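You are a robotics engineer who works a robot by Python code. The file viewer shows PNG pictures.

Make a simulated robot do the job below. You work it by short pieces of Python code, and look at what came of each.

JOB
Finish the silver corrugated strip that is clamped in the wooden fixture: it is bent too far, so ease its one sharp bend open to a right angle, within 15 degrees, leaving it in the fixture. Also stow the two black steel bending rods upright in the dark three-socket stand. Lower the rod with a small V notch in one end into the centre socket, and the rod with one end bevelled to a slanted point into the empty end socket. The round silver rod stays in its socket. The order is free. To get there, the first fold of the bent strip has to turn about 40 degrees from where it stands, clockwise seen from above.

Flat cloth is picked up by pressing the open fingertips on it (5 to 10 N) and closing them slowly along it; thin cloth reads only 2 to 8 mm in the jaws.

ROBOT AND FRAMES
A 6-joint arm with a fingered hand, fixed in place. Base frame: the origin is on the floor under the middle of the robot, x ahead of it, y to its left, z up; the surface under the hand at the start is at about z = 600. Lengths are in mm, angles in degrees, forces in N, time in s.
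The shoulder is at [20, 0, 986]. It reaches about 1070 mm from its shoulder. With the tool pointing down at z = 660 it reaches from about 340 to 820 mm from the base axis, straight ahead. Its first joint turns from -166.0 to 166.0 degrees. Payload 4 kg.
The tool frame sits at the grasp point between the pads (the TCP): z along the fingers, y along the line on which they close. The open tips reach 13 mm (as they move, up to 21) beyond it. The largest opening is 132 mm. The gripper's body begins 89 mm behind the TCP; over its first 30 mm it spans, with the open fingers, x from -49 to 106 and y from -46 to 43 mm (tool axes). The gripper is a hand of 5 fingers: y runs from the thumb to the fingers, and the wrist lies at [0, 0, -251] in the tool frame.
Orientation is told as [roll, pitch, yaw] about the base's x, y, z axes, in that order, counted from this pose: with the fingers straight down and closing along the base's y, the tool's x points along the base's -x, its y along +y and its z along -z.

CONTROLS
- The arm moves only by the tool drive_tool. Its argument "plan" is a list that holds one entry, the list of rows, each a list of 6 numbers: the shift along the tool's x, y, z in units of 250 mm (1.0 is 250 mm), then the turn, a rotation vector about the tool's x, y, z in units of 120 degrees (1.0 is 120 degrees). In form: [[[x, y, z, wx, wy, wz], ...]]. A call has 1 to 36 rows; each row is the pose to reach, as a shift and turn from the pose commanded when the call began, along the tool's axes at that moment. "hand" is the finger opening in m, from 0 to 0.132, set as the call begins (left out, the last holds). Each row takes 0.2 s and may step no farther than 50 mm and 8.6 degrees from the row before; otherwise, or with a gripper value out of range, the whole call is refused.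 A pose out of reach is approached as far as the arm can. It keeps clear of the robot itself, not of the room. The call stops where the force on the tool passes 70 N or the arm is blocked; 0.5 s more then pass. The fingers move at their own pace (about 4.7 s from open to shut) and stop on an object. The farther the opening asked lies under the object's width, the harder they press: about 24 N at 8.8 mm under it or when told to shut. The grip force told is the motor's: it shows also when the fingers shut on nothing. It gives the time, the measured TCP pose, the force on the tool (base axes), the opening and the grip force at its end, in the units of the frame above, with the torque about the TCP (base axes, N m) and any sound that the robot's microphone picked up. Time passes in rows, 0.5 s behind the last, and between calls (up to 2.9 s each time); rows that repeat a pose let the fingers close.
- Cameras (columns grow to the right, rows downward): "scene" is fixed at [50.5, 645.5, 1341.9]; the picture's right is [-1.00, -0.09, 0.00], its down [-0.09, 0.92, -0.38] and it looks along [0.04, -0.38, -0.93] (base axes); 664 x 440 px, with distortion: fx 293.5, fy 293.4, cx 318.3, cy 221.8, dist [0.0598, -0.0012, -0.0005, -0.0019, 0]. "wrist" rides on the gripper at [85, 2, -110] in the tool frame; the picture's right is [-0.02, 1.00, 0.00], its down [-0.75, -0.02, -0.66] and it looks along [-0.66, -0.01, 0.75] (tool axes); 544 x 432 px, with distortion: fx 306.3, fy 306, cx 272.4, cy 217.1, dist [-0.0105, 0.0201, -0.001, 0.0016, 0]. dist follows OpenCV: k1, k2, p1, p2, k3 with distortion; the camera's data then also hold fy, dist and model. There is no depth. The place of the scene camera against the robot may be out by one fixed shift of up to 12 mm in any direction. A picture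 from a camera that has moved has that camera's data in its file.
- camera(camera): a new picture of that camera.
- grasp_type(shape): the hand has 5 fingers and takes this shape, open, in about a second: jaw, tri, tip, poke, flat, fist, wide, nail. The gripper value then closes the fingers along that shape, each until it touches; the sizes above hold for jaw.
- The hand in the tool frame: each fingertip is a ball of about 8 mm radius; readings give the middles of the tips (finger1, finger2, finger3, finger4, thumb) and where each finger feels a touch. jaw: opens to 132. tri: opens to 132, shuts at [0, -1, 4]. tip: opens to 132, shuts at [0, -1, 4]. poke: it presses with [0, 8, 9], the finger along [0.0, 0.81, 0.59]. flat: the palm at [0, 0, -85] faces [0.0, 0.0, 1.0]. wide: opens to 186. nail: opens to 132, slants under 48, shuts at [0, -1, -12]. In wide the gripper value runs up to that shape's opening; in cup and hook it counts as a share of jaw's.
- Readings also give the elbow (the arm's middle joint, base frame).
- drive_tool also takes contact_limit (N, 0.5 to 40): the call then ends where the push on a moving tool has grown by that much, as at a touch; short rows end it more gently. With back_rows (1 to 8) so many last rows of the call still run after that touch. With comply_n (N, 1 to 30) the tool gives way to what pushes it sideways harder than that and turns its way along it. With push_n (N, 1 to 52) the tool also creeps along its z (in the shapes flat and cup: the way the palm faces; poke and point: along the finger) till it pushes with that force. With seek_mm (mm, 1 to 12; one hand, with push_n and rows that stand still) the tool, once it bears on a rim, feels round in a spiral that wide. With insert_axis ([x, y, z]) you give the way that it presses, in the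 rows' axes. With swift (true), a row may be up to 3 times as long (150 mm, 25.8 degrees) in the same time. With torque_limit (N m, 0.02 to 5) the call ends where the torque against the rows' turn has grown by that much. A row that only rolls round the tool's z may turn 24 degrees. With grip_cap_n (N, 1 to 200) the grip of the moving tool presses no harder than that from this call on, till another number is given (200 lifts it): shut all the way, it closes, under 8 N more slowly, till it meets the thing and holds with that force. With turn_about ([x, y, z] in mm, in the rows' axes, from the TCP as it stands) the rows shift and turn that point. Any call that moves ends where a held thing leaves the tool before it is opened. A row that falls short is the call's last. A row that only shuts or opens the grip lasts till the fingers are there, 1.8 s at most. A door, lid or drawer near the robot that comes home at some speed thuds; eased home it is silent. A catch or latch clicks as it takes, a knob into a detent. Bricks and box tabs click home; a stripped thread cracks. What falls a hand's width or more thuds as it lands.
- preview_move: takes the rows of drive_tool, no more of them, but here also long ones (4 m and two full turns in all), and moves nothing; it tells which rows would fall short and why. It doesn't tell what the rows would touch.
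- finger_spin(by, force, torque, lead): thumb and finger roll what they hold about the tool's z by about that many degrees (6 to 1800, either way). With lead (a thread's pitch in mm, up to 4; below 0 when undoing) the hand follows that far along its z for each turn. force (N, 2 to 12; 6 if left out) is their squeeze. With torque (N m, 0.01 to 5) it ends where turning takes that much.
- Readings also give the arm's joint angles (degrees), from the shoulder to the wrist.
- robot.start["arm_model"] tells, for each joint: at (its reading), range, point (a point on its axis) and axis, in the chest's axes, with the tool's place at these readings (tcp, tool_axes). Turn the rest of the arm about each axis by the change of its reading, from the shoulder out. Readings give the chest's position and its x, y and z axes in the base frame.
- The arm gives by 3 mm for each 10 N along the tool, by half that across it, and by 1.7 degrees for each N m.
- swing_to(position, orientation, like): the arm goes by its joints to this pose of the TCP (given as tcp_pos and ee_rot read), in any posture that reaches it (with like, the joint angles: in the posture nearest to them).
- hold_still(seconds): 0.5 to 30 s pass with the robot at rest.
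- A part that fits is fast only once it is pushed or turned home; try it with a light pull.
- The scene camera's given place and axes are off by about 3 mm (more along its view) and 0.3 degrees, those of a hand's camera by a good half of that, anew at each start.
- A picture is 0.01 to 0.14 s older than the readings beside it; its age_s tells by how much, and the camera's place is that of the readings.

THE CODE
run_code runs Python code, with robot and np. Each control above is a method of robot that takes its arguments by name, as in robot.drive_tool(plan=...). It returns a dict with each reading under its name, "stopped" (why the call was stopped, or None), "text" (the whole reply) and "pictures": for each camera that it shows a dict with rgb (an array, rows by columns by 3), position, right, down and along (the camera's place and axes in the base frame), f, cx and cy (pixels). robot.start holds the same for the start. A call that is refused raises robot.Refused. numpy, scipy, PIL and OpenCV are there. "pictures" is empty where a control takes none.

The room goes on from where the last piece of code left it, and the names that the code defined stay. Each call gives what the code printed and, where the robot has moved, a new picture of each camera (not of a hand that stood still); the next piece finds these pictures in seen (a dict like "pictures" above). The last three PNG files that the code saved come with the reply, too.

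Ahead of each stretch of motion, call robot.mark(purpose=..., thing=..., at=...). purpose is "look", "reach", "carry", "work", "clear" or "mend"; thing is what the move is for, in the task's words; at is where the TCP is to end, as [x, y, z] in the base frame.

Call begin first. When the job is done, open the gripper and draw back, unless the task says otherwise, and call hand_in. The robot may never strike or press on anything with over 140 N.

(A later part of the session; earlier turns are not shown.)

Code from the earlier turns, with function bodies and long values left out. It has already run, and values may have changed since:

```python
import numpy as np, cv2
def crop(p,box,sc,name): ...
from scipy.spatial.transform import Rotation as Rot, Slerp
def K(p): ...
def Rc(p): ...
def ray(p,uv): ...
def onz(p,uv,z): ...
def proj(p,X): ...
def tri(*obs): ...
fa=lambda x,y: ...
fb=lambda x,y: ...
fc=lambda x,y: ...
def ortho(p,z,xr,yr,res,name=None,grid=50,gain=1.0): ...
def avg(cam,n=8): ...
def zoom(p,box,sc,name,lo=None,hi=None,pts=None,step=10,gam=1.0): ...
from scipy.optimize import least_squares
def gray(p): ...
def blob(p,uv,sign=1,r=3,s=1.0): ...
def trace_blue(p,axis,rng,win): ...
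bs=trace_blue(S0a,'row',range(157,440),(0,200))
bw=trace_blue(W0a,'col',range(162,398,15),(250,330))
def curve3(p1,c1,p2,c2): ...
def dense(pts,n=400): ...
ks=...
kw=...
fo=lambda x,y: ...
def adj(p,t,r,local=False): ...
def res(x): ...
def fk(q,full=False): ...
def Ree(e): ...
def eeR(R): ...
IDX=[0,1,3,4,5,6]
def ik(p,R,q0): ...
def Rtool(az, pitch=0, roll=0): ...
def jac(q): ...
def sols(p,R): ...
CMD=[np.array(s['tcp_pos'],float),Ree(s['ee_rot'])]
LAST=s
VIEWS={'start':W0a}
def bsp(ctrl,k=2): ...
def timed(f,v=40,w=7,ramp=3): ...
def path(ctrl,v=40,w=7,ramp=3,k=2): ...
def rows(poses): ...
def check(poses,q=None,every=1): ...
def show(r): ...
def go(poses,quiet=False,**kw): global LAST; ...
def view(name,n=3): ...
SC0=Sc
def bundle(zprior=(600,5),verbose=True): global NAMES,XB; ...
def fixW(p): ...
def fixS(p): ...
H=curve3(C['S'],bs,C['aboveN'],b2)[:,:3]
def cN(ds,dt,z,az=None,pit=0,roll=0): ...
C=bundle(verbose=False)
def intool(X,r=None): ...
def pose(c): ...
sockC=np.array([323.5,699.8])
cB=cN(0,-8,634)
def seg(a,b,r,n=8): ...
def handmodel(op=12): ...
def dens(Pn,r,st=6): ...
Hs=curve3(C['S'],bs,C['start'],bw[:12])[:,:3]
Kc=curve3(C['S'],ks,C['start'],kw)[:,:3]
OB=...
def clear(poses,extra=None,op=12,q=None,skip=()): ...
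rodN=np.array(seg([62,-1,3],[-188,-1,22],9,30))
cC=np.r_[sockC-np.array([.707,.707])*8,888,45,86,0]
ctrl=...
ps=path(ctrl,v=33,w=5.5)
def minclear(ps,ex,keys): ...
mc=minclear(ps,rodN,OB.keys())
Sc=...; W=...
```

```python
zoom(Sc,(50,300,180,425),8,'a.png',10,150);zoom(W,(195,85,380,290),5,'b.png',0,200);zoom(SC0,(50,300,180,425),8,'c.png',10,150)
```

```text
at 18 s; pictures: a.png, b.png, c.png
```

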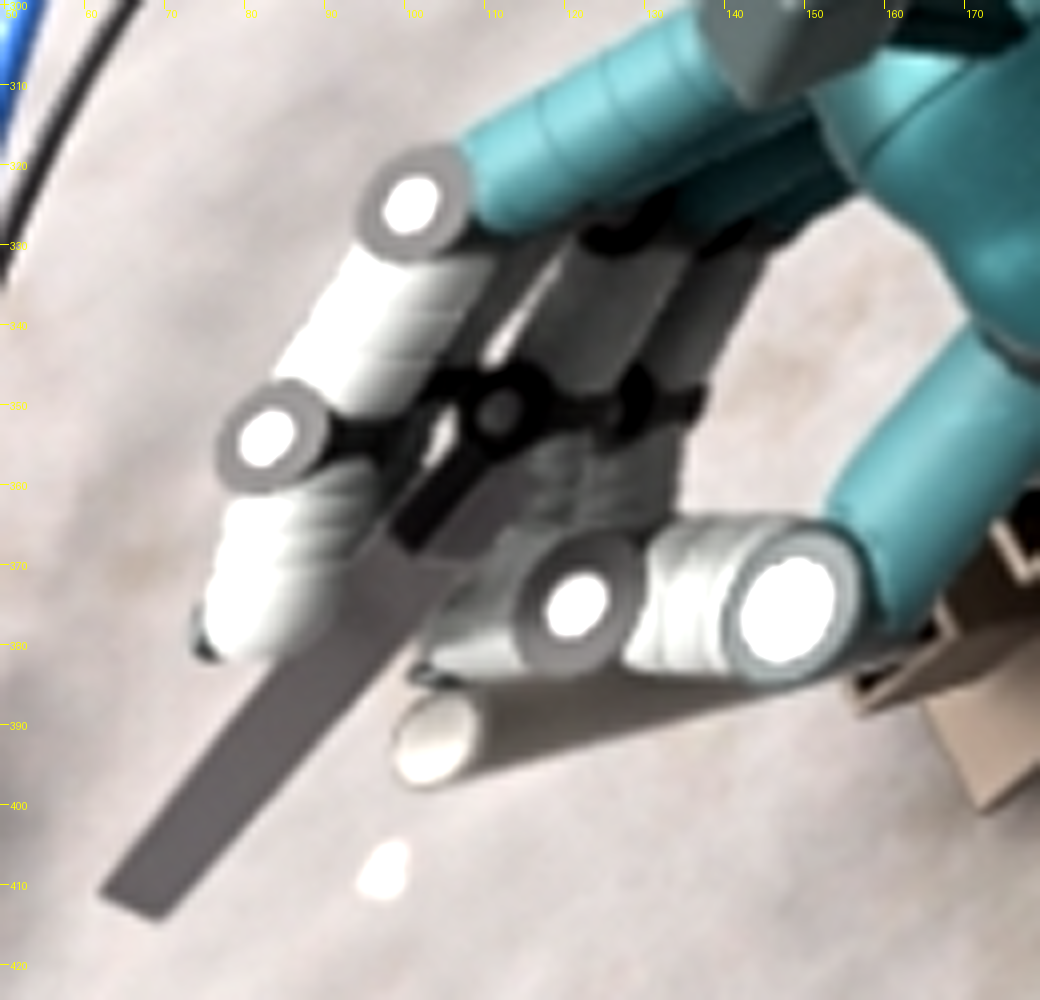

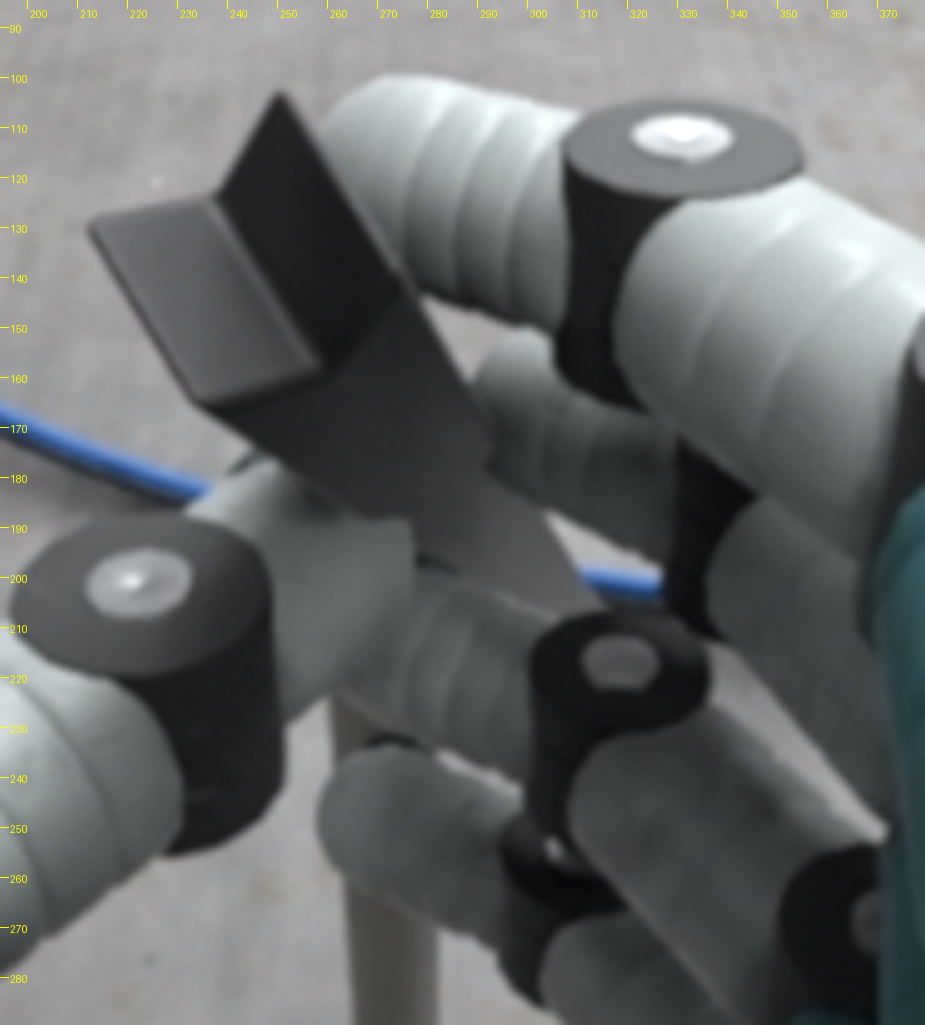

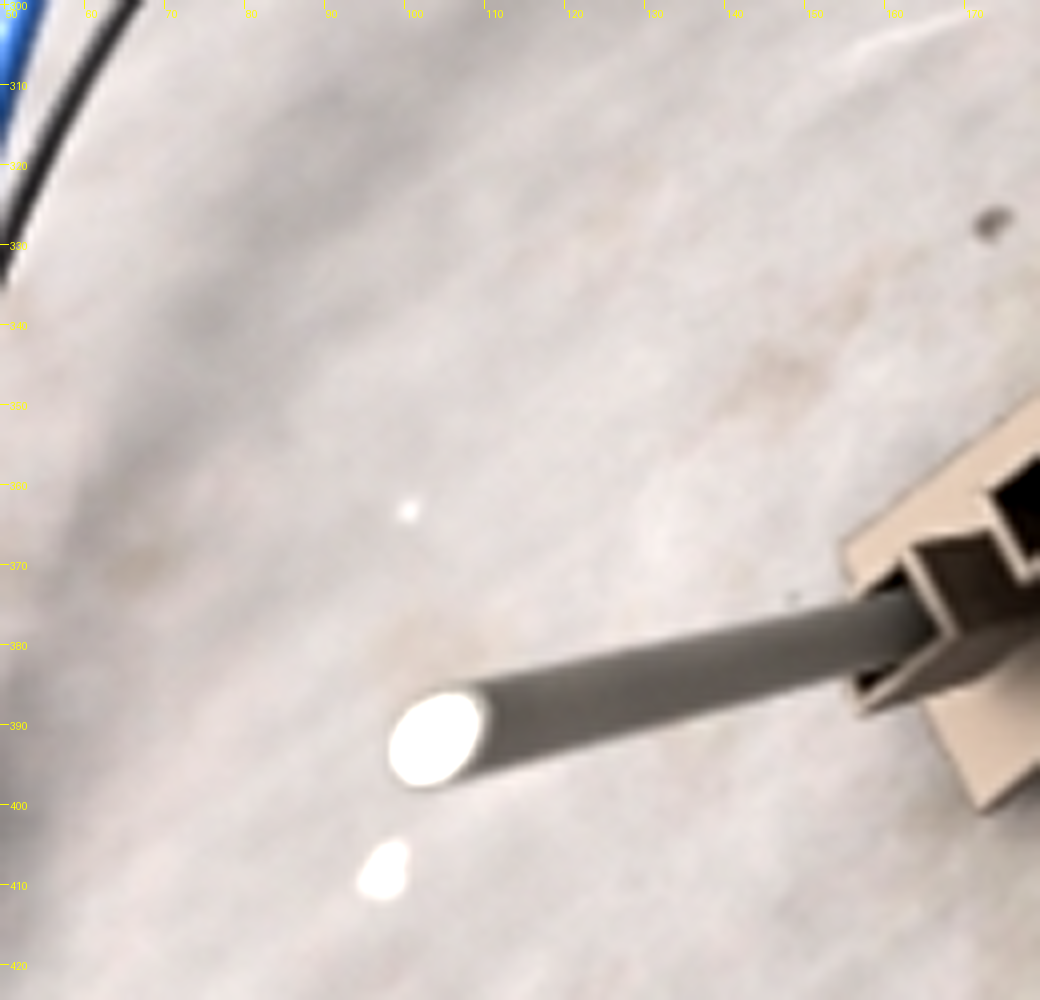

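```python
Wf=fixW(W);Sf=fixS(Sc)
Rt=CMD[1];pt=CMD[0]
# rod frame: origin at notch tips' middle, x toward the notch (rod spans -L..0), y across the notch, z along the valley
def rodpts(w,d,L): 
    h=w/2
    return dict(a=[0,h,h],b=[0,-h,h],c=[0,-h,-h],d=[0,h,-h],e=[-d,0,h],f=[-d,0,-h],g=[-L,h,h],h=[-L,-h,h])
# top face (h,g) is the one seen in the scene picture
obsW=dict(a=(250.5,102.5),b=(211.8,129),c=(233.5,165),d=(275,140.5),e=(237.7,124),f=(258.7,157.5))
obsS=dict(g=(61.7,411),h=(69.3,414.7))
def fitrod(obs,x0,pt,Rt,pri=True):
    def f(x):
        R=Rot.from_rotvec(x[3:6]).as_matrix();Pm=rodpts(x[6],x[7],x[8]);r=[]
        for cam,ob in obs:
            for k,uv in ob.items():
                m=np.array(Pm[k],float)*[1,1,-1]
                r+=list((proj(cam,pt+Rt@(x[:3]+R@m))[0]-uv)/.6)
        return np.r_[r,(x[6]-13)/.2,(x[7]-7)/2,(x[8]-250)/1]
    o=least_squares(f,x0);return o
o=fitrod([(Wf,obsW),(Sf,obsS)],np.r_[40,-10,-30,0,.7,0,13,7,250],pt,Rt);print(o.x,o.fun)
xr=o.x;Rr=Rot.from_rotvec(xr[3:6]).as_matrix();top=xr[:3];bot=top-Rr[:,0]*xr[8];print(np.round(Rr,3).tolist(),top,bot)
com=Rt@((top+bot)/2);print('com offset',com,'torque',np.cross(com/1000,[0,0,-3.4]).round(3).tolist(),'bottom',pt+Rt@bot,'dir',(Rt@Rr[:,0]).round(3).tolist())
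for c in LAST['fingertips']: print((np.array(c)-top)@Rr)
def rodcorners(top,Rr,L=250,w=13): return np.array([top+Rr@np.array([x,y,z]) for x in (0,-L) for y in (-w/2,w/2) for z in (-w/2,w/2)])
zoom(Sc,(50,300,180,425),8,'a.png',10,150,pts=proj(Sf,rodcorners(top,Rr)@Rt.T+pt))
print(proj(Wf,[np.r_[sockC,668],pt+Rt@bot]))
```

```text
[-180.9  -59.5  426.8    0.    -1.4   -0.6   17.7   17.6  254.7] [ -8.1  44.3  43.2   8.8  13.8 -39.4 -42.5  -7.   12.4  19.6 -16.  -24.3  -3.1   2.6   2.1   2.1  23.5   5.3   4.7]
[[0.027, 0.378, -0.925], [-0.428, 0.841, 0.332], [0.904, 0.387, 0.184]] [-180.9  -59.5  426.8] [-187.7   49.4  196.7]
com offset [ 207.2  214.4 -205.6] torque [-0.729, 0.705, 0.0] bottom [482.2 788.7 687.1] dir [0.336, 0.941, -0.037]
[-403.5  -30.  -256.6]
[-406.5  -27.3 -232.1]
[-405.   -49.1 -214.8]
[-406.   -59.8 -194.5]
[-402.4  -53.3 -229.2]
[[278.5 359.3]
 [313.3 217.8]]
at 18 s; pictures: a.png
```

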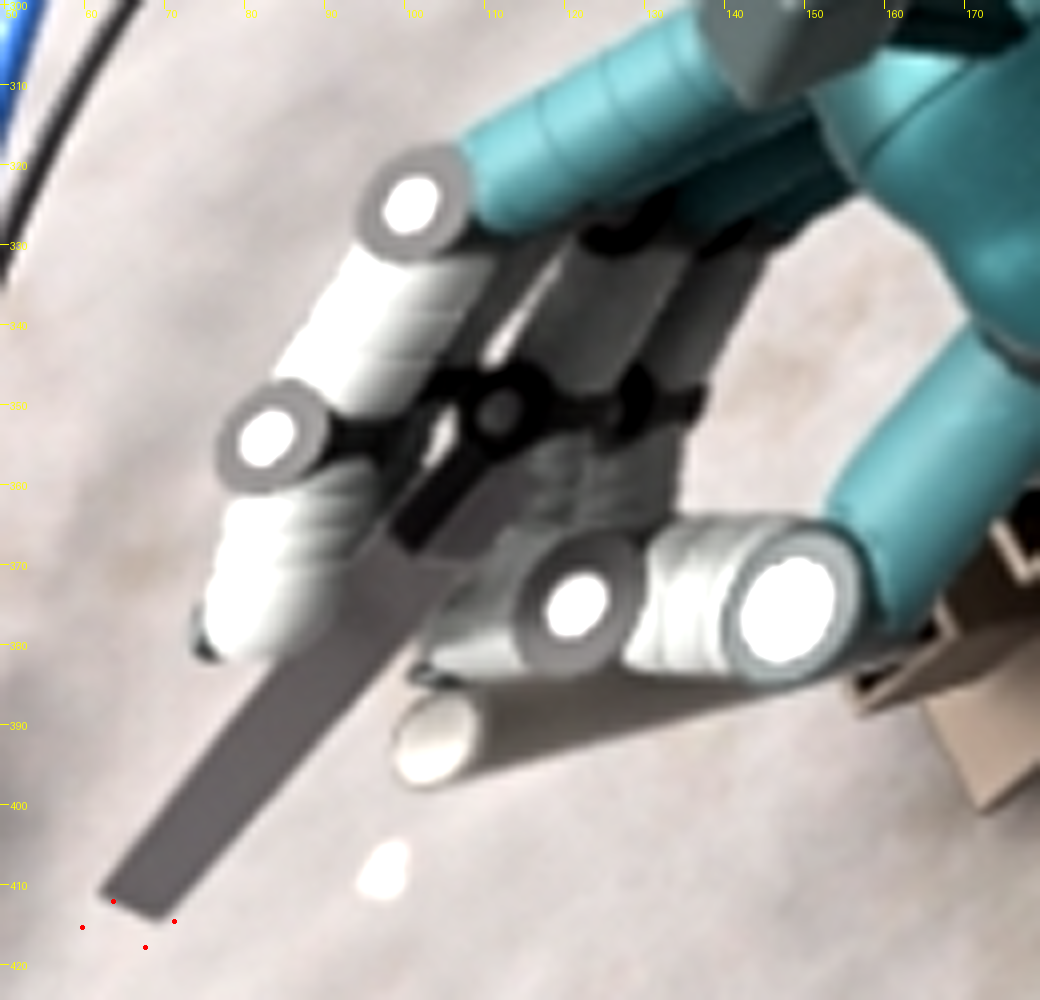

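```python
def fitrod(obs,x0,pt,Rt):
    def f(x):
        R=Rot.from_rotvec(x[3:6]).as_matrix();Pm=rodpts(x[6],x[7],x[8]);r=[]
        for cam,ob in obs:
            for k,uv in ob.items():
                r+=list((proj(cam,pt+Rt@(x[:3]+R@np.array(Pm[k],float)))[0]-uv)/.6)
        return np.r_[r,(x[6]-13)/.2,(x[7]-7)/2,(x[8]-250)/1]
    return least_squares(f,x0)
o=fitrod([(Wf,obsW),(Sf,obsS)],np.r_[40,-10,-30,0,.7,0,13,7,250],pt,Rt);print(o.x,o.fun)
xr=o.x;Rr=Rot.from_rotvec(xr[3:6]).as_matrix();top=xr[:3];bot=top-Rr[:,0]*xr[8];print(np.round(Rr,3).tolist(),top,bot)
com=Rt@((top+bot)/2);print('com offset',com,'torque',np.cross(com/1000,[0,0,-3.4]).round(3).tolist(),'bottom',pt+Rt@bot,'dir',(Rt@Rr[:,0]).round(3).tolist())
for c in LAST['fingertips']: print((np.array(c)-top)@Rr)
zoom(Sc,(50,300,180,425),8,'a.png',10,150,pts=proj(Sf,rodcorners(top,Rr)@Rt.T+pt))
print(proj(Wf,[np.r_[sockC,668],pt+Rt@bot]))
```

```text
[ 45.9  -8.4 -29.1   0.4   0.7  -0.4  13.    6.4 250. ] [-0.5 -0.2  1.  -1.3  1.6  1.4 -2.4 -0.4 -0.1 -1.3  0.4  1.7 -0.3  0.1  0.5 -0.1  0.  -0.3  0. ]
[[0.689, 0.457, 0.562], [-0.164, 0.854, -0.493], [-0.706, 0.248, 0.664]] [ 45.9  -8.4 -29.1] [-126.4   32.7  147.4]
com offset [ 48.3  31.1 -44.3] torque [-0.106, 0.164, 0.0] bottom [438.6 768.8 751.6] dir [-0.58, -0.348, 0.737]
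[-32.6  12.2   9.6]
[-51.5  13.   -6.5]
[-63.3 -10.3 -16.2]
[-77.9 -22.7 -29. ]
[-52.3 -13.5  -6.1]
[[278.5 359.3]
 [306.1 206.1]]
at 18 s; pictures: a.png
```

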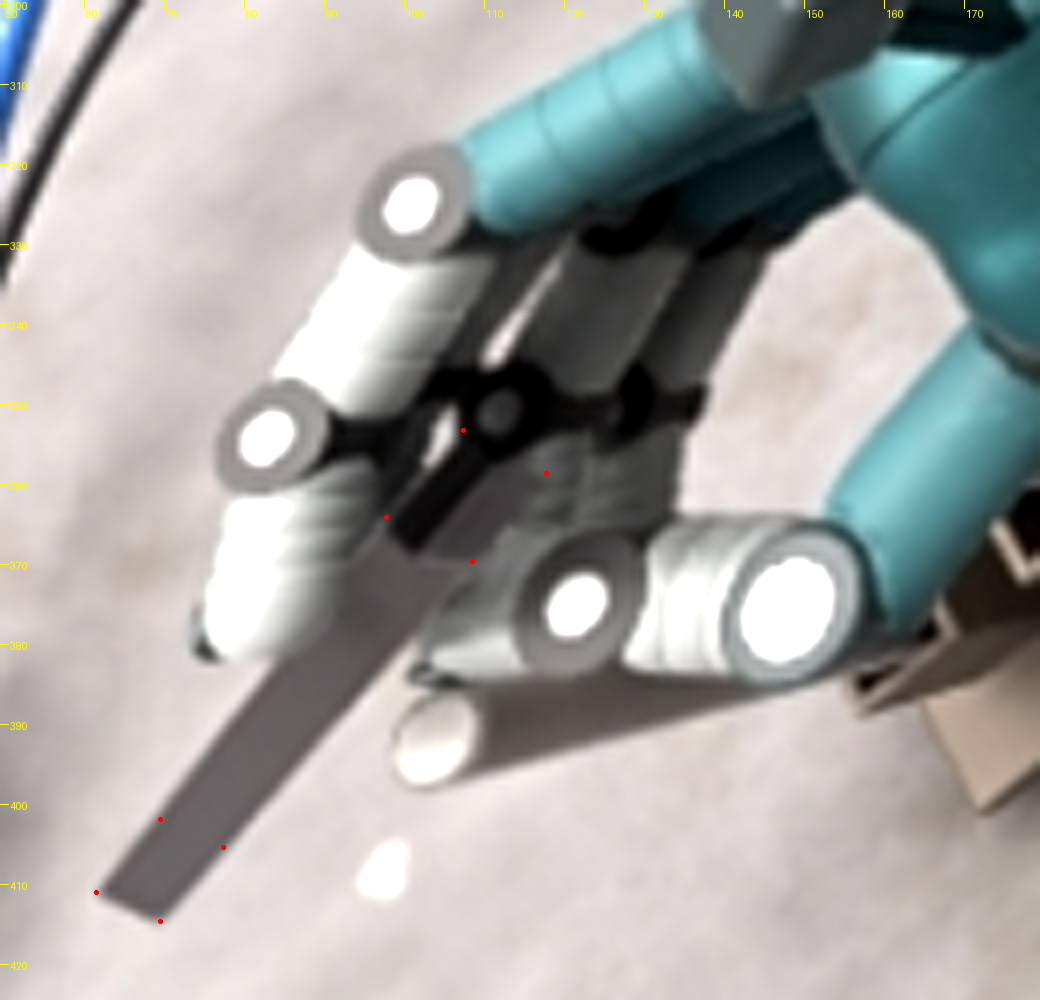

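```python
def tool_for_rod(pb,Rrod,bot,Rr):
    R=Rrod@Rr.T;return (np.array(pb,float)-R@bot,R)
def rodpath(bctrl,wts,Rend,bot,Rr,v=20,w=4,ramp=3):
    Rs=CMD[1]@Rr;pb0=CMD[0]+CMD[1]@bot
    b=bsp([np.r_[pb0,0]]+[np.r_[c,t] for c,t in zip(bctrl,wts)]);sl=Slerp([0,1],Rot.from_matrix([Rs,Rend]))
    def f(x):
        c=b(min(x,1.));return tool_for_rod(c[:3],sl(np.clip(c[3],0,1)).as_matrix(),bot,Rr)
    return timed(f,v,w,ramp)
rodN=np.array(seg(top,bot,9,40))
ps=rodpath([[420,725,738],[365,680,705],np.r_[sockC,690]],[.25,.75,1],Rtool(57,90),bot,Rr,v=14,w=4)
print(len(ps));clear(ps,rodN);print(np.array([p+R@bot for p,R in ps]))
q=clear([tool_for_rod(np.r_[sockC,z],Rtool(45,90),bot,Rr) for z in (680,640,610)],rodN)
print(robot.preview_move(plan=[rows(ps)])['text'])
```

```text
14
0 [318. 692. 889.] [-85.  58. 107.  67. -45. 153.] dq1 e0.0  hand:round 40 arm:strip 160 rod:round 8
1 [318. 688. 891.] [-85.  56. 108.  64. -44. 152.] dq3 e0.0  hand:round 46 arm:strip 166 rod:round 8
2 [318. 681. 894.] [-85.  53. 110.  60. -41. 149.] dq4 e0.0  hand:round 54 arm:strip 176 rod:round 11
3 [318. 675. 897.] [-85.  50. 111.  55. -37. 146.] dq5 e0.0  hand:round 62 arm:strip 189 rod:round 15
4 [319. 670. 899.] [-84.  48. 111.  51. -33. 144.] dq4 e0.0  hand:round 69 arm:strip 202 rod:round 20
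5 [319. 666. 900.] [-84.  46. 111.  47. -29. 141.] dq4 e0.0  hand:round 74 arm:strip 215 rod:round 24
6 [319. 664. 900.] [-83.  44. 110.  43. -25. 139.] dq4 e0.0  hand:round 78 arm:strip 227 rod:round 27
7 [319. 663. 899.] [-82.  43. 109.  40. -20. 138.] dq5 e0.0  hand:round 79 arm:strip 239 rod:round 27
8 [319. 665. 898.] [-82.  42. 107.  37. -15. 136.] dq5 e0.0  hand:round 77 arm:fixture 240 rod:round 26
9 [318. 670. 896.] [-81.  41. 104.  34.  -9. 135.] dq5 e0.0  hand:round 73 arm:fixture 240 rod:round 23
10 [316. 678. 893.] [-80.  42. 101.  32.  -4. 134.] dq6 e0.0  hand:round 68 arm:fixture 240 rod:round 22
11 [314. 686. 890.] [-80.  42.  97.  30.   1. 134.] dq5 e0.0  hand:round 63 arm:fixture 239 rod:round 23
12 [313. 692. 887.] [-80.  43.  95.  30.   5. 134.] dq3 e0.0  hand:round 60 arm:fixture 238 rod:round 24
13 [312. 694. 886.] [-80.  43.  94.  29.   6. 134.] dq1 e0.0  hand:round 59 arm:fixture 238 rod:round 23
[[437.3 765.7 750.6]
 [433.6 757.7 748. ]
 [427.3 745.5 743.6]
 [419.4 732.7 738.4]
 [411.  721.3 732.9]
 [402.  711.2 727.3]
 [392.5 702.5 721.5]
 [382.2 695.8 715.7]
 [371.1 691.8 709.9]
 [359.  690.5 704.3]
 [346.1 691.9 698.7]
 [334.1 695.3 694. ]
 [326.4 698.4 691.1]
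 [323.5 699.8 690. ]]
0 [311. 697. 876.] [-83.  48.  87.  39.  14. 141.] dq60 e0.0  hand:round 49 arm:fixture 236 rod:round 23
1 [311. 697. 836.] [-83.  51.  87.  38.  11. 144.] dq3 e0.0  hand:round 26 arm:round 228 rod:round 23
2 [311. 697. 806.] [-83.  54.  88.  38.   9. 146.] dq3 e0.0  hand:round 25 arm:round 210 rod:table 1
every row is in reach
fingertips at the last pose, as now bent (base frame): [[339.0, 702.0, 907.0], [330.0, 688.0, 887.0], [305.0, 692.0, 876.0], [288.0, 689.0, 861.0], [309.0, 703.0, 886.0]]
at 18 s; pictures: scene, wrist
```

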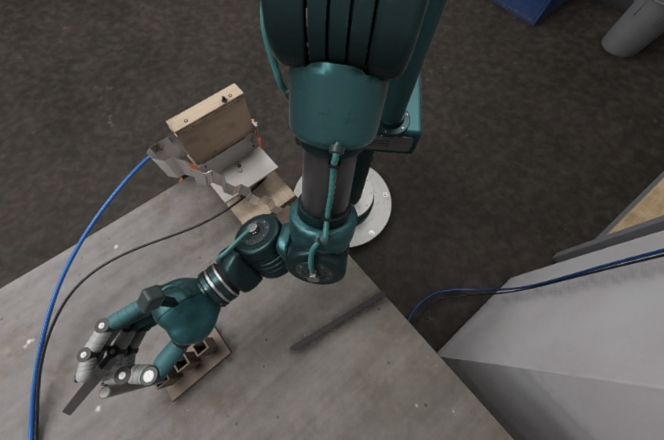

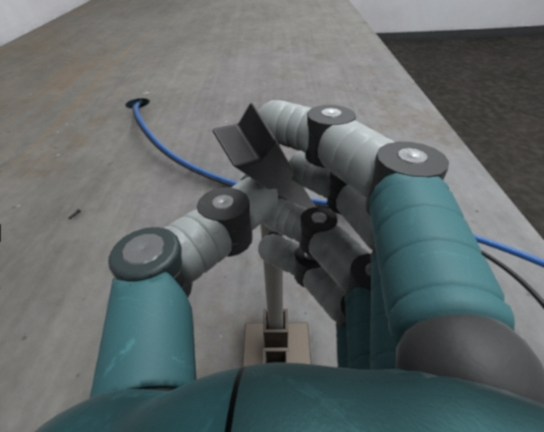

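```python
robot.mark(purpose='mend',thing='rod with a small V notch',at=ps[-1][0].tolist())
r=go(ps);W=view('aboveC2');Sc=avg('scene',3);Wf=fixW(W);Sf=fixS(Sc);pt,Rt=CMD
cor=rodcorners(top,Rr)@Rt.T+pt
zoom(W,(195,85,380,290),5,'a.png',0,200,pts=proj(Wf,cor));zoom(Sc,(90,310,240,420),7,'b.png',10,150,pts=proj(Sf,cor))
```

```text
time_s: 21.5
tcp_pos: [310.8, 695.4, 885.3]
ee_rot: [-13.1, 43.7, -162.0]
force: [-0.5, 0.7, -4.0]
ft_torque: [-0.02, 0.08, 0.02]
opening: 2.2
gripper_force: 24.0
shape: jaw
fingertips: [[35.8, -0.6, 1.0], [11.9, 13.4, 5.9], [-12.1, 1.0, 1.8], [-34.4, -0.7, 1.0], [0.1, -9.0, 2.4]]
touch: [[29.7, -1.7, -2.1], [8.6, 10.2, 4.6], -, -, [3.5, -3.6, 2.6]]
joint angles: [-79.7, 43.3, 0.0, 93.9, 29.1, 5.8, 133.6]
elbow: [83.5, 335.2, 1286.4]
joints allow a turn about the tool's z of: [30.0, -300.0]
chest position: [0.5, -0.3, 985.3]
chest axes: [[1.0, 0.0, 0.0], [0.0, 1.0, -0.0001], [0.0, 0.0001, 1.0]]
stopped None err [-1.3  0.9 -1.2] [ 0.  -0.1  0.1] []
at 22 s; pictures: scene, wrist, a.png, b.png
```

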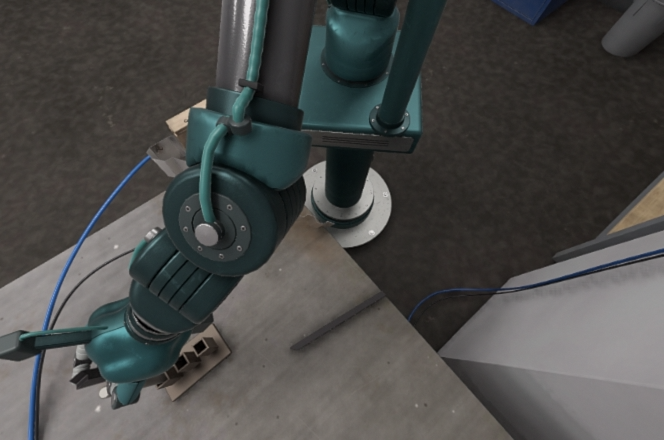

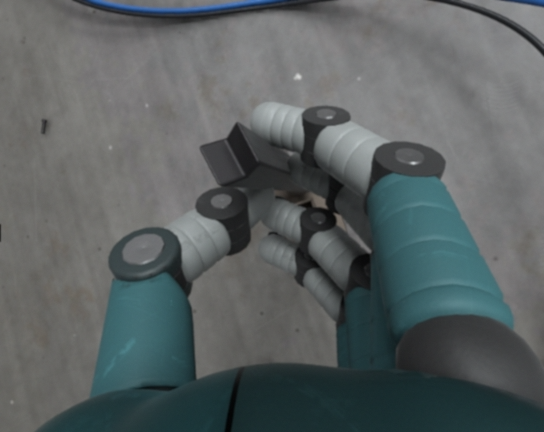

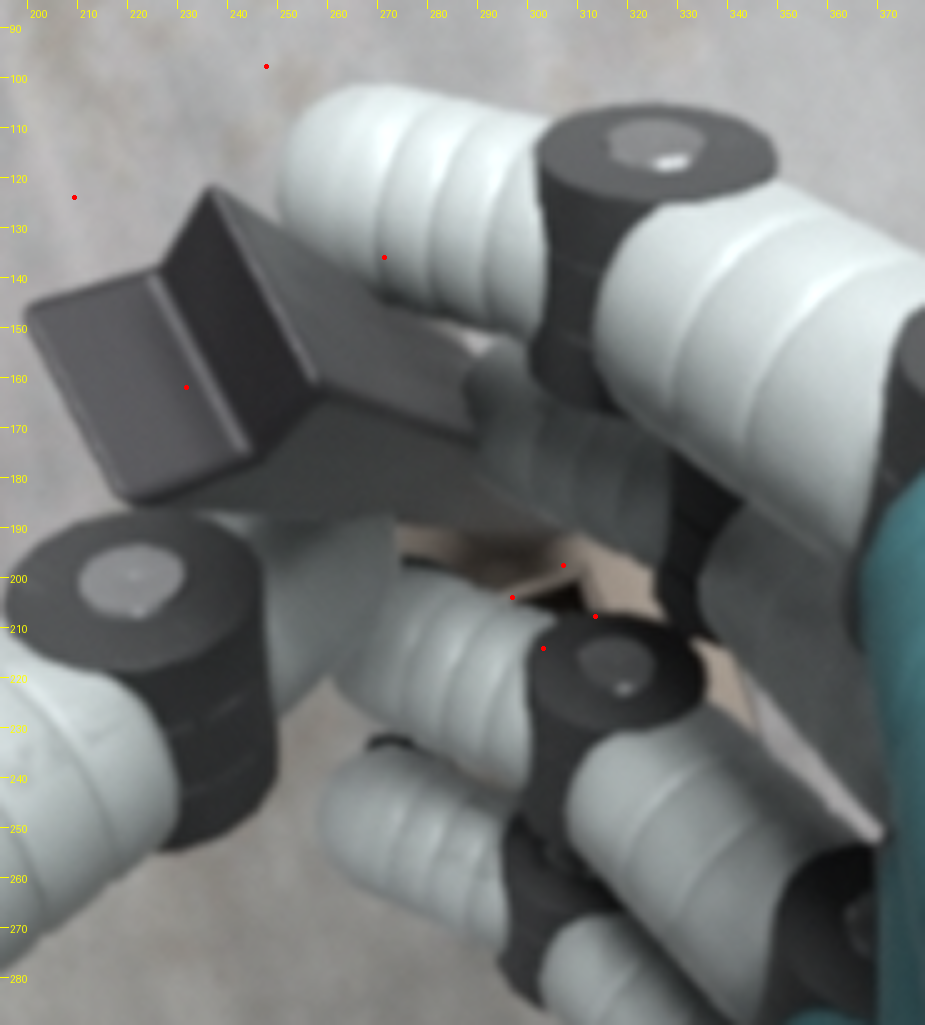

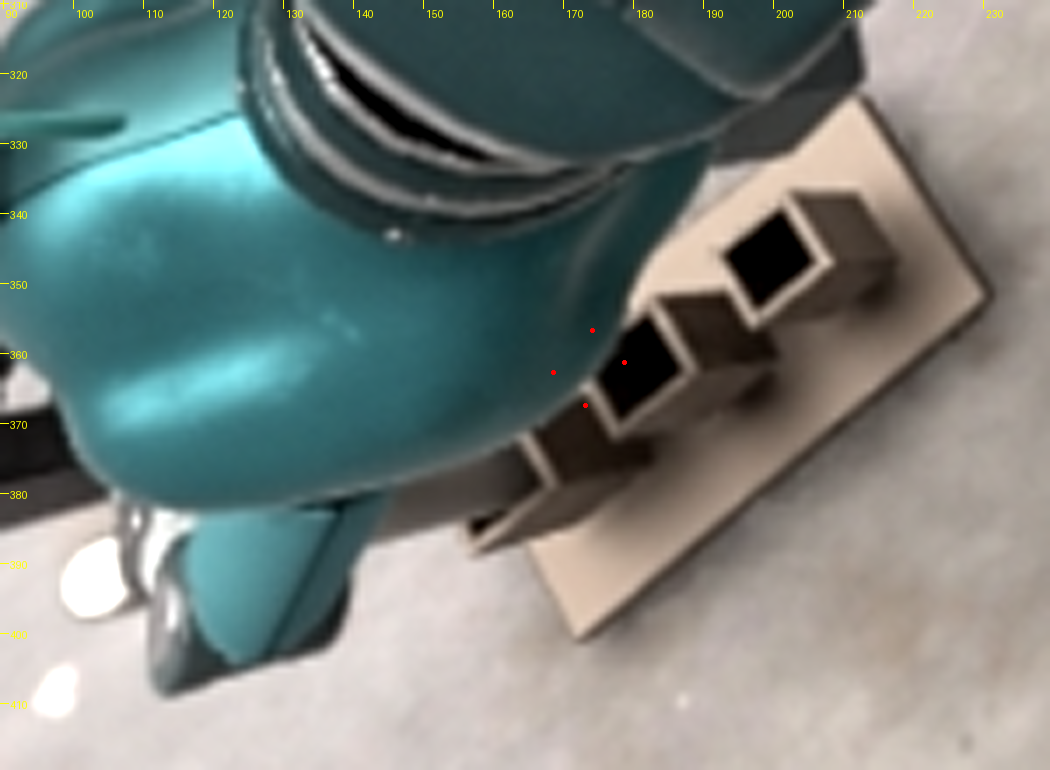

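```python
zoom(W,(190,110,330,215),9,'a.png',20,150);zoom(Sc,(55,335,135,410),12,'b.png',0,130)
```

```text
at 22 s; pictures: a.png, b.png
```

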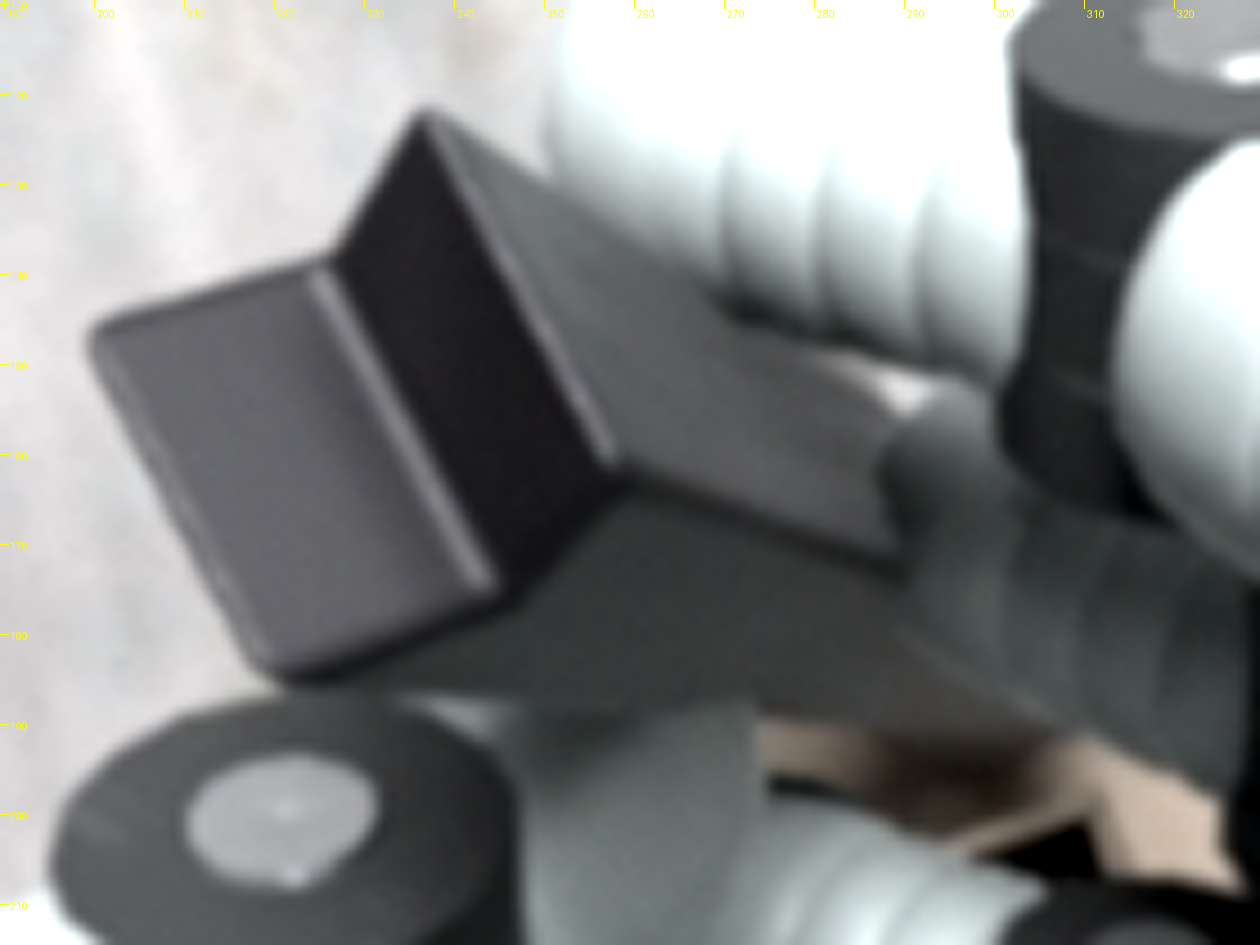

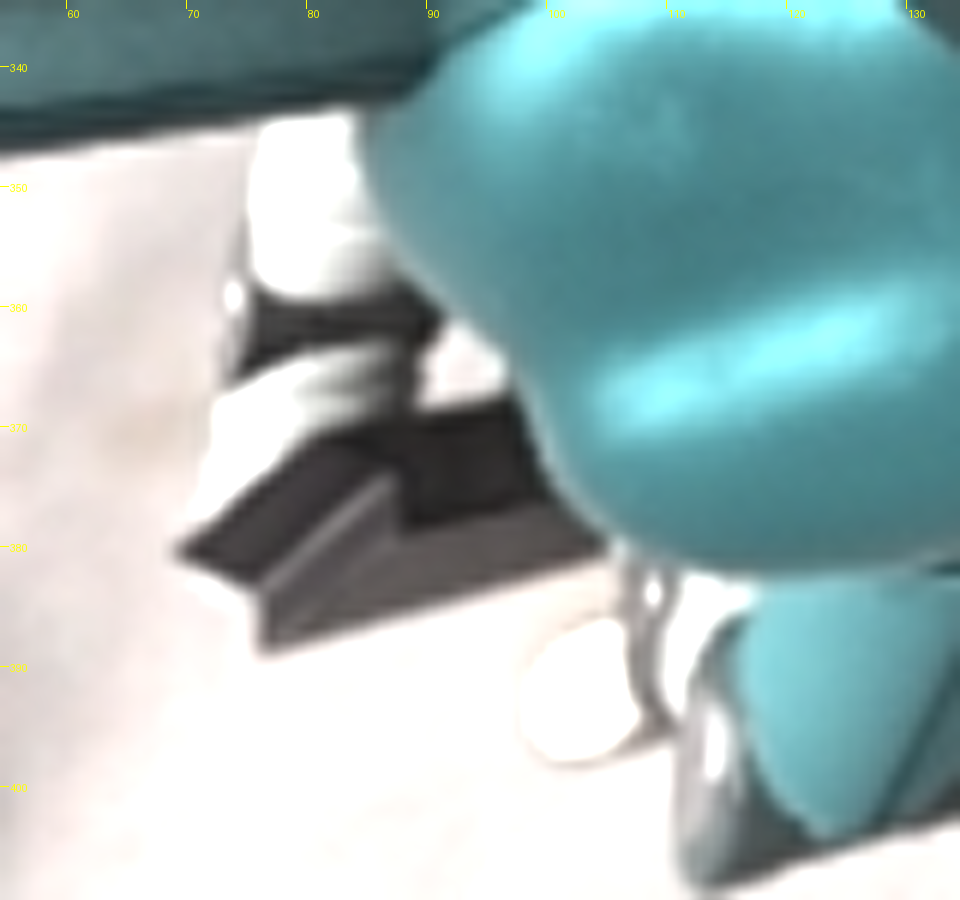

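```python
def fitrod2(obs,x0,pt,Rt):
    def f(x):
        R=Rot.from_rotvec(x[3:6]).as_matrix();Pm=rodpts(x[6],x[7],x[8]);r=[]
        Wd=lambda m:pt+Rt@(x[:3]+R@np.array(m,float))
        for j,(cam,ob,ln) in enumerate(obs):
            off=x[9:11] if j==1 else 0
            for k,uv in ob.items(): r+=list((proj(cam,Wd(Pm[k]))[0]+off-uv)/1.0)
            for k,uv in ln:
                a,b=proj(cam,[Wd(Pm[k]),Wd(np.array(Pm[k])-[150,0,0])])+off;d=(b-a)/np.linalg.norm(b-a)
                r.append(((uv[0]-a[0])*d[1]-(uv[1]-a[1])*d[0])/.4)
        return np.r_[r,(x[6]-13)/.2,(x[7]-6.5)/1,(x[8]-250)/1,x[9:11]/1.5]
    return least_squares(f,np.r_[x0[:9],0,0])
z_=lambda x,y:(190+x/9-.5,110+y/9-.5);y_=lambda x,y:(55+x/12-.5,335+y/12-.5)
oW=dict(a=z_(425,104),b=z_(84,335),c=z_(268,686),d=z_(620,475),e=z_(325,255),f=z_(500,605))
lW=[('a',z_(520,163)),('a',z_(885,405)),('c',z_(440,697)),('c',z_(780,718)),('c',z_(1050,735)),('d',z_(700,500)),('d',z_(880,563))]
oS=dict(a=y_(170,550),b=y_(260,660),c=y_(398,535),d=y_(322,432))
lS=[('b',y_(300,650)),('b',y_(600,560)),('d',y_(500,398)),('c',y_(540,503))]
o=fitrod2([(Wf,oW,lW),(Sf,oS,lS)],xr,pt,Rt);print(o.x,o.fun)
xr=o.x;Rr=Rot.from_rotvec(xr[3:6]).as_matrix();top=xr[:3];bot=top-Rr[:,0]*xr[8];print(np.round(Rr,3).tolist(),top,bot)
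cov=np.linalg.inv(o.jac.T@o.jac);smp=np.random.multivariate_normal(xr,cov,300);print('sd bottom',np.std([Rt@(x[:3]-Rot.from_rotvec(x[3:6]).as_matrix()[:,0]*250) for x in smp],0))
com=Rt@((top+bot)/2);print('com offset',com,'torque',np.cross(com/1000,[0,0,-3.4]).round(3).tolist(),'bottom',pt+Rt@bot,'dir',(Rt@Rr[:,0]).round(3).tolist())
for c in LAST['fingertips']: print((np.array(c)-top)@Rr)
print('socket corner',onz(Wf,z_(1088,820),668),onz(Sf,(173,361.3),668))
Wp=fixW(VIEWS['aboveC']);print([onz(Wp,q,668) for q in [(265.5,350.5),(284.7,350.3)]],[onz(Sf,q,668) for q in [(182,354),(186.8,361.7),(177.6,369.3),(173,361.3)]])
print(intool(W['position']),(W['position']-pt)@Rt)
zoom(VIEWS['aboveC'],(235,300,320,370),12,'a.png')
```

```text
[ 40.8 -11.8 -33.2   0.3   0.8  -0.4  13.    6.1 250.    0.3   1.2] [-0.5 -0.2  0.  -0.9  0.6  0.   0.  -0.1  0.  -0.4  0.8 -1.3  0.8 -0.7 -0.   0.1  0.1  0.5  0.5 -0.   0.6 -0.  -0.   0.5 -0.3 -0.5 -0.  -0.4  0.9 -0.2 -0.7
  0.2 -0.4  0.   0.2  0.8]
[[0.589, 0.497, 0.637], [-0.231, 0.859, -0.457], [-0.774, 0.122, 0.621]] [ 40.8 -11.8 -33.2] [-106.4   46.   160.4]
sd bottom [0.5 1.5 1.2]
com offset [ 21.3   4.5 -70.3] torque [-0.015, 0.072, 0.0] bottom [350.7 698.1 692.4] dir [-0.138, 0.008, 0.99]
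[-32.   11.3  12.9]
[-53.1  12.   -5.7]
[-61.2 -11.1 -17.9]
[-73.3 -23.7 -31.8]
[-52.2 -13.5  -5.2]
socket corner [332.5 699.3 668. ] [334.5 700.7 668. ]
[array([320.5, 715. , 668. ]), array([334.1, 701.4, 668. ])] [array([320.9, 686.8, 668. ]), array([307.6, 699.5, 668. ]), array([321.5, 713.7, 668. ]), array([334.5, 700.7, 668. ])]
[  84.4    2.  -108.2] [  82.7    0.8 -107.9]
at 22 s; pictures: a.png
```

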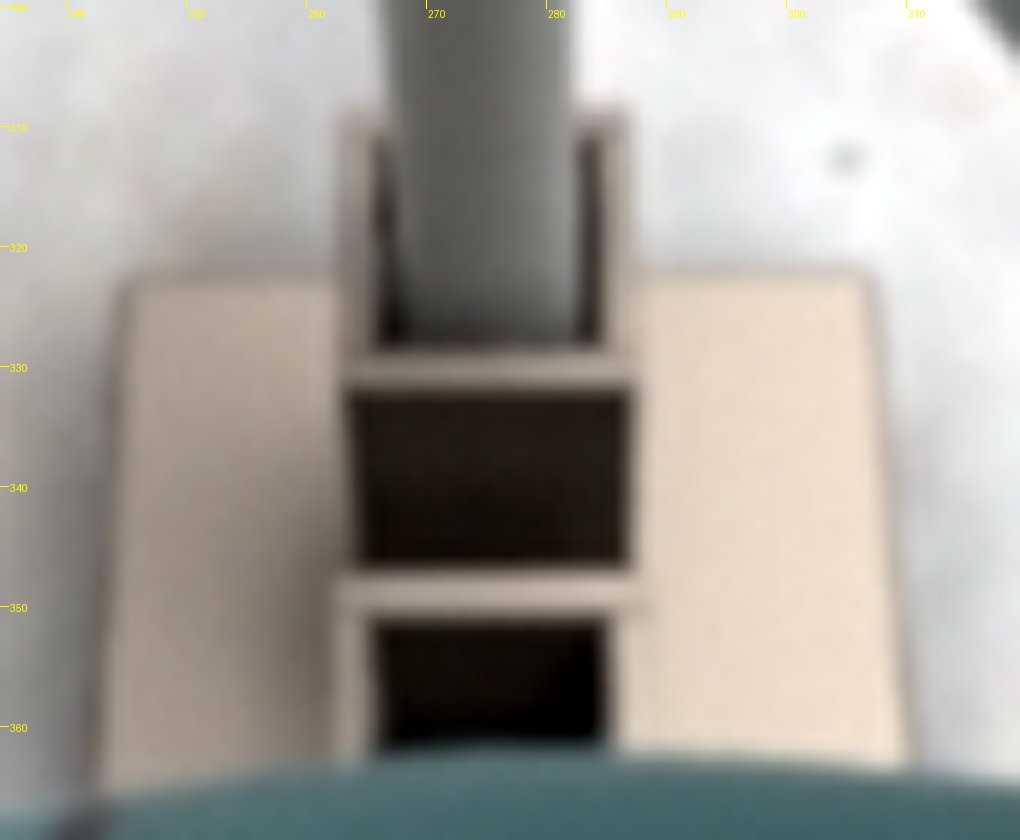

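```python
print(tri((Wf,z_(1088,820)),(Wp,(285,351)),(Sf,(173,361.3))))
sockC=np.array([319.8,699.3])
ps=rodpath([np.r_[sockC+[8,0],688],np.r_[sockC,677]],[.8,1],Rtool(54,90),bot,Rr,v=10,w=3,ramp=2)
clear(ps,np.array(seg(top,bot,9,40)))
robot.mark(purpose='carry',thing='rod with a small V notch',at=(ps[-1][0]-[0,0,67]).tolist())
r=go(ps);W=view('aboveC3');Sc=avg('scene',3);Wf=fixW(W);Sf=fixS(Sc);pt,Rt=CMD
cor=rodcorners(top,Rr)@Rt.T+pt
zoom(W,(190,110,330,215),9,'a.png',20,150,pts=proj(Wf,cor));zoom(Sc,(140,320,220,395),13,'b.png',10,130,pts=proj(Sf,cor))
```

```text
(array([332.3, 699.5, 673.2]), [0.7, 0.1, 0.8])
0 [312. 694. 886.] [-79.  43.  94.  28.   6. 134.] dq1 e0.0  hand:round 59 arm:fixture 238 rod:round 16
1 [311. 694. 886.] [-79.  42.  94.  26.   7. 134.] dq2 e0.0  hand:round 59 arm:fixture 238 rod:round 18
2 [310. 694. 883.] [-77.  42.  94.  23.   9. 134.] dq3 e0.0  hand:round 57 arm:fixture 237 rod:round 22
3 [309. 694. 877.] [-77.  42.  94.  21.   9. 135.] dq2 e0.0  hand:round 54 arm:fixture 237 rod:round 26
4 [308. 694. 875.] [-76.  42.  94.  21.   9. 135.] dq0 e0.0  hand:round 52 arm:fixture 237 rod:round 26
time_s: 22.8
tcp_pos: [308.3, 695.8, 875.1]
ee_rot: [-16.3, 36.2, -163.9]
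force: [0.5, 0.0, -4.0]
ft_torque: [-0.02, 0.05, 0.04]
opening: 0.5
gripper_force: 23.8
shape: jaw
fingertips: [[35.2, -1.2, 1.7], [11.9, 13.4, 5.9], [-12.1, 1.2, 3.5], [-34.9, -2.5, 0.5], [0.1, -9.0, 2.4]]
touch: [[29.1, -1.1, -3.0], [8.4, 8.9, 6.2], -, -, [3.3, -2.7, 3.3]]
joint angles: [-76.6, 42.7, 0.0, 93.2, 21.1, 9.2, 135.0]
elbow: [98.3, 330.5, 1292.7]
joints allow a turn about the tool's z of: [30.0, -300.0]
chest position: [0.5, -0.2, 985.3]
chest axes: [[1.0, 0.0, 0.0], [0.0, 1.0, -0.0001], [0.0, 0.0001, 1.0]]
stopped None err [-0.2  1.7  0.6] [-0.2 -0.2 -0.1] []
at 23 s; pictures: scene, wrist, a.png, b.png
```

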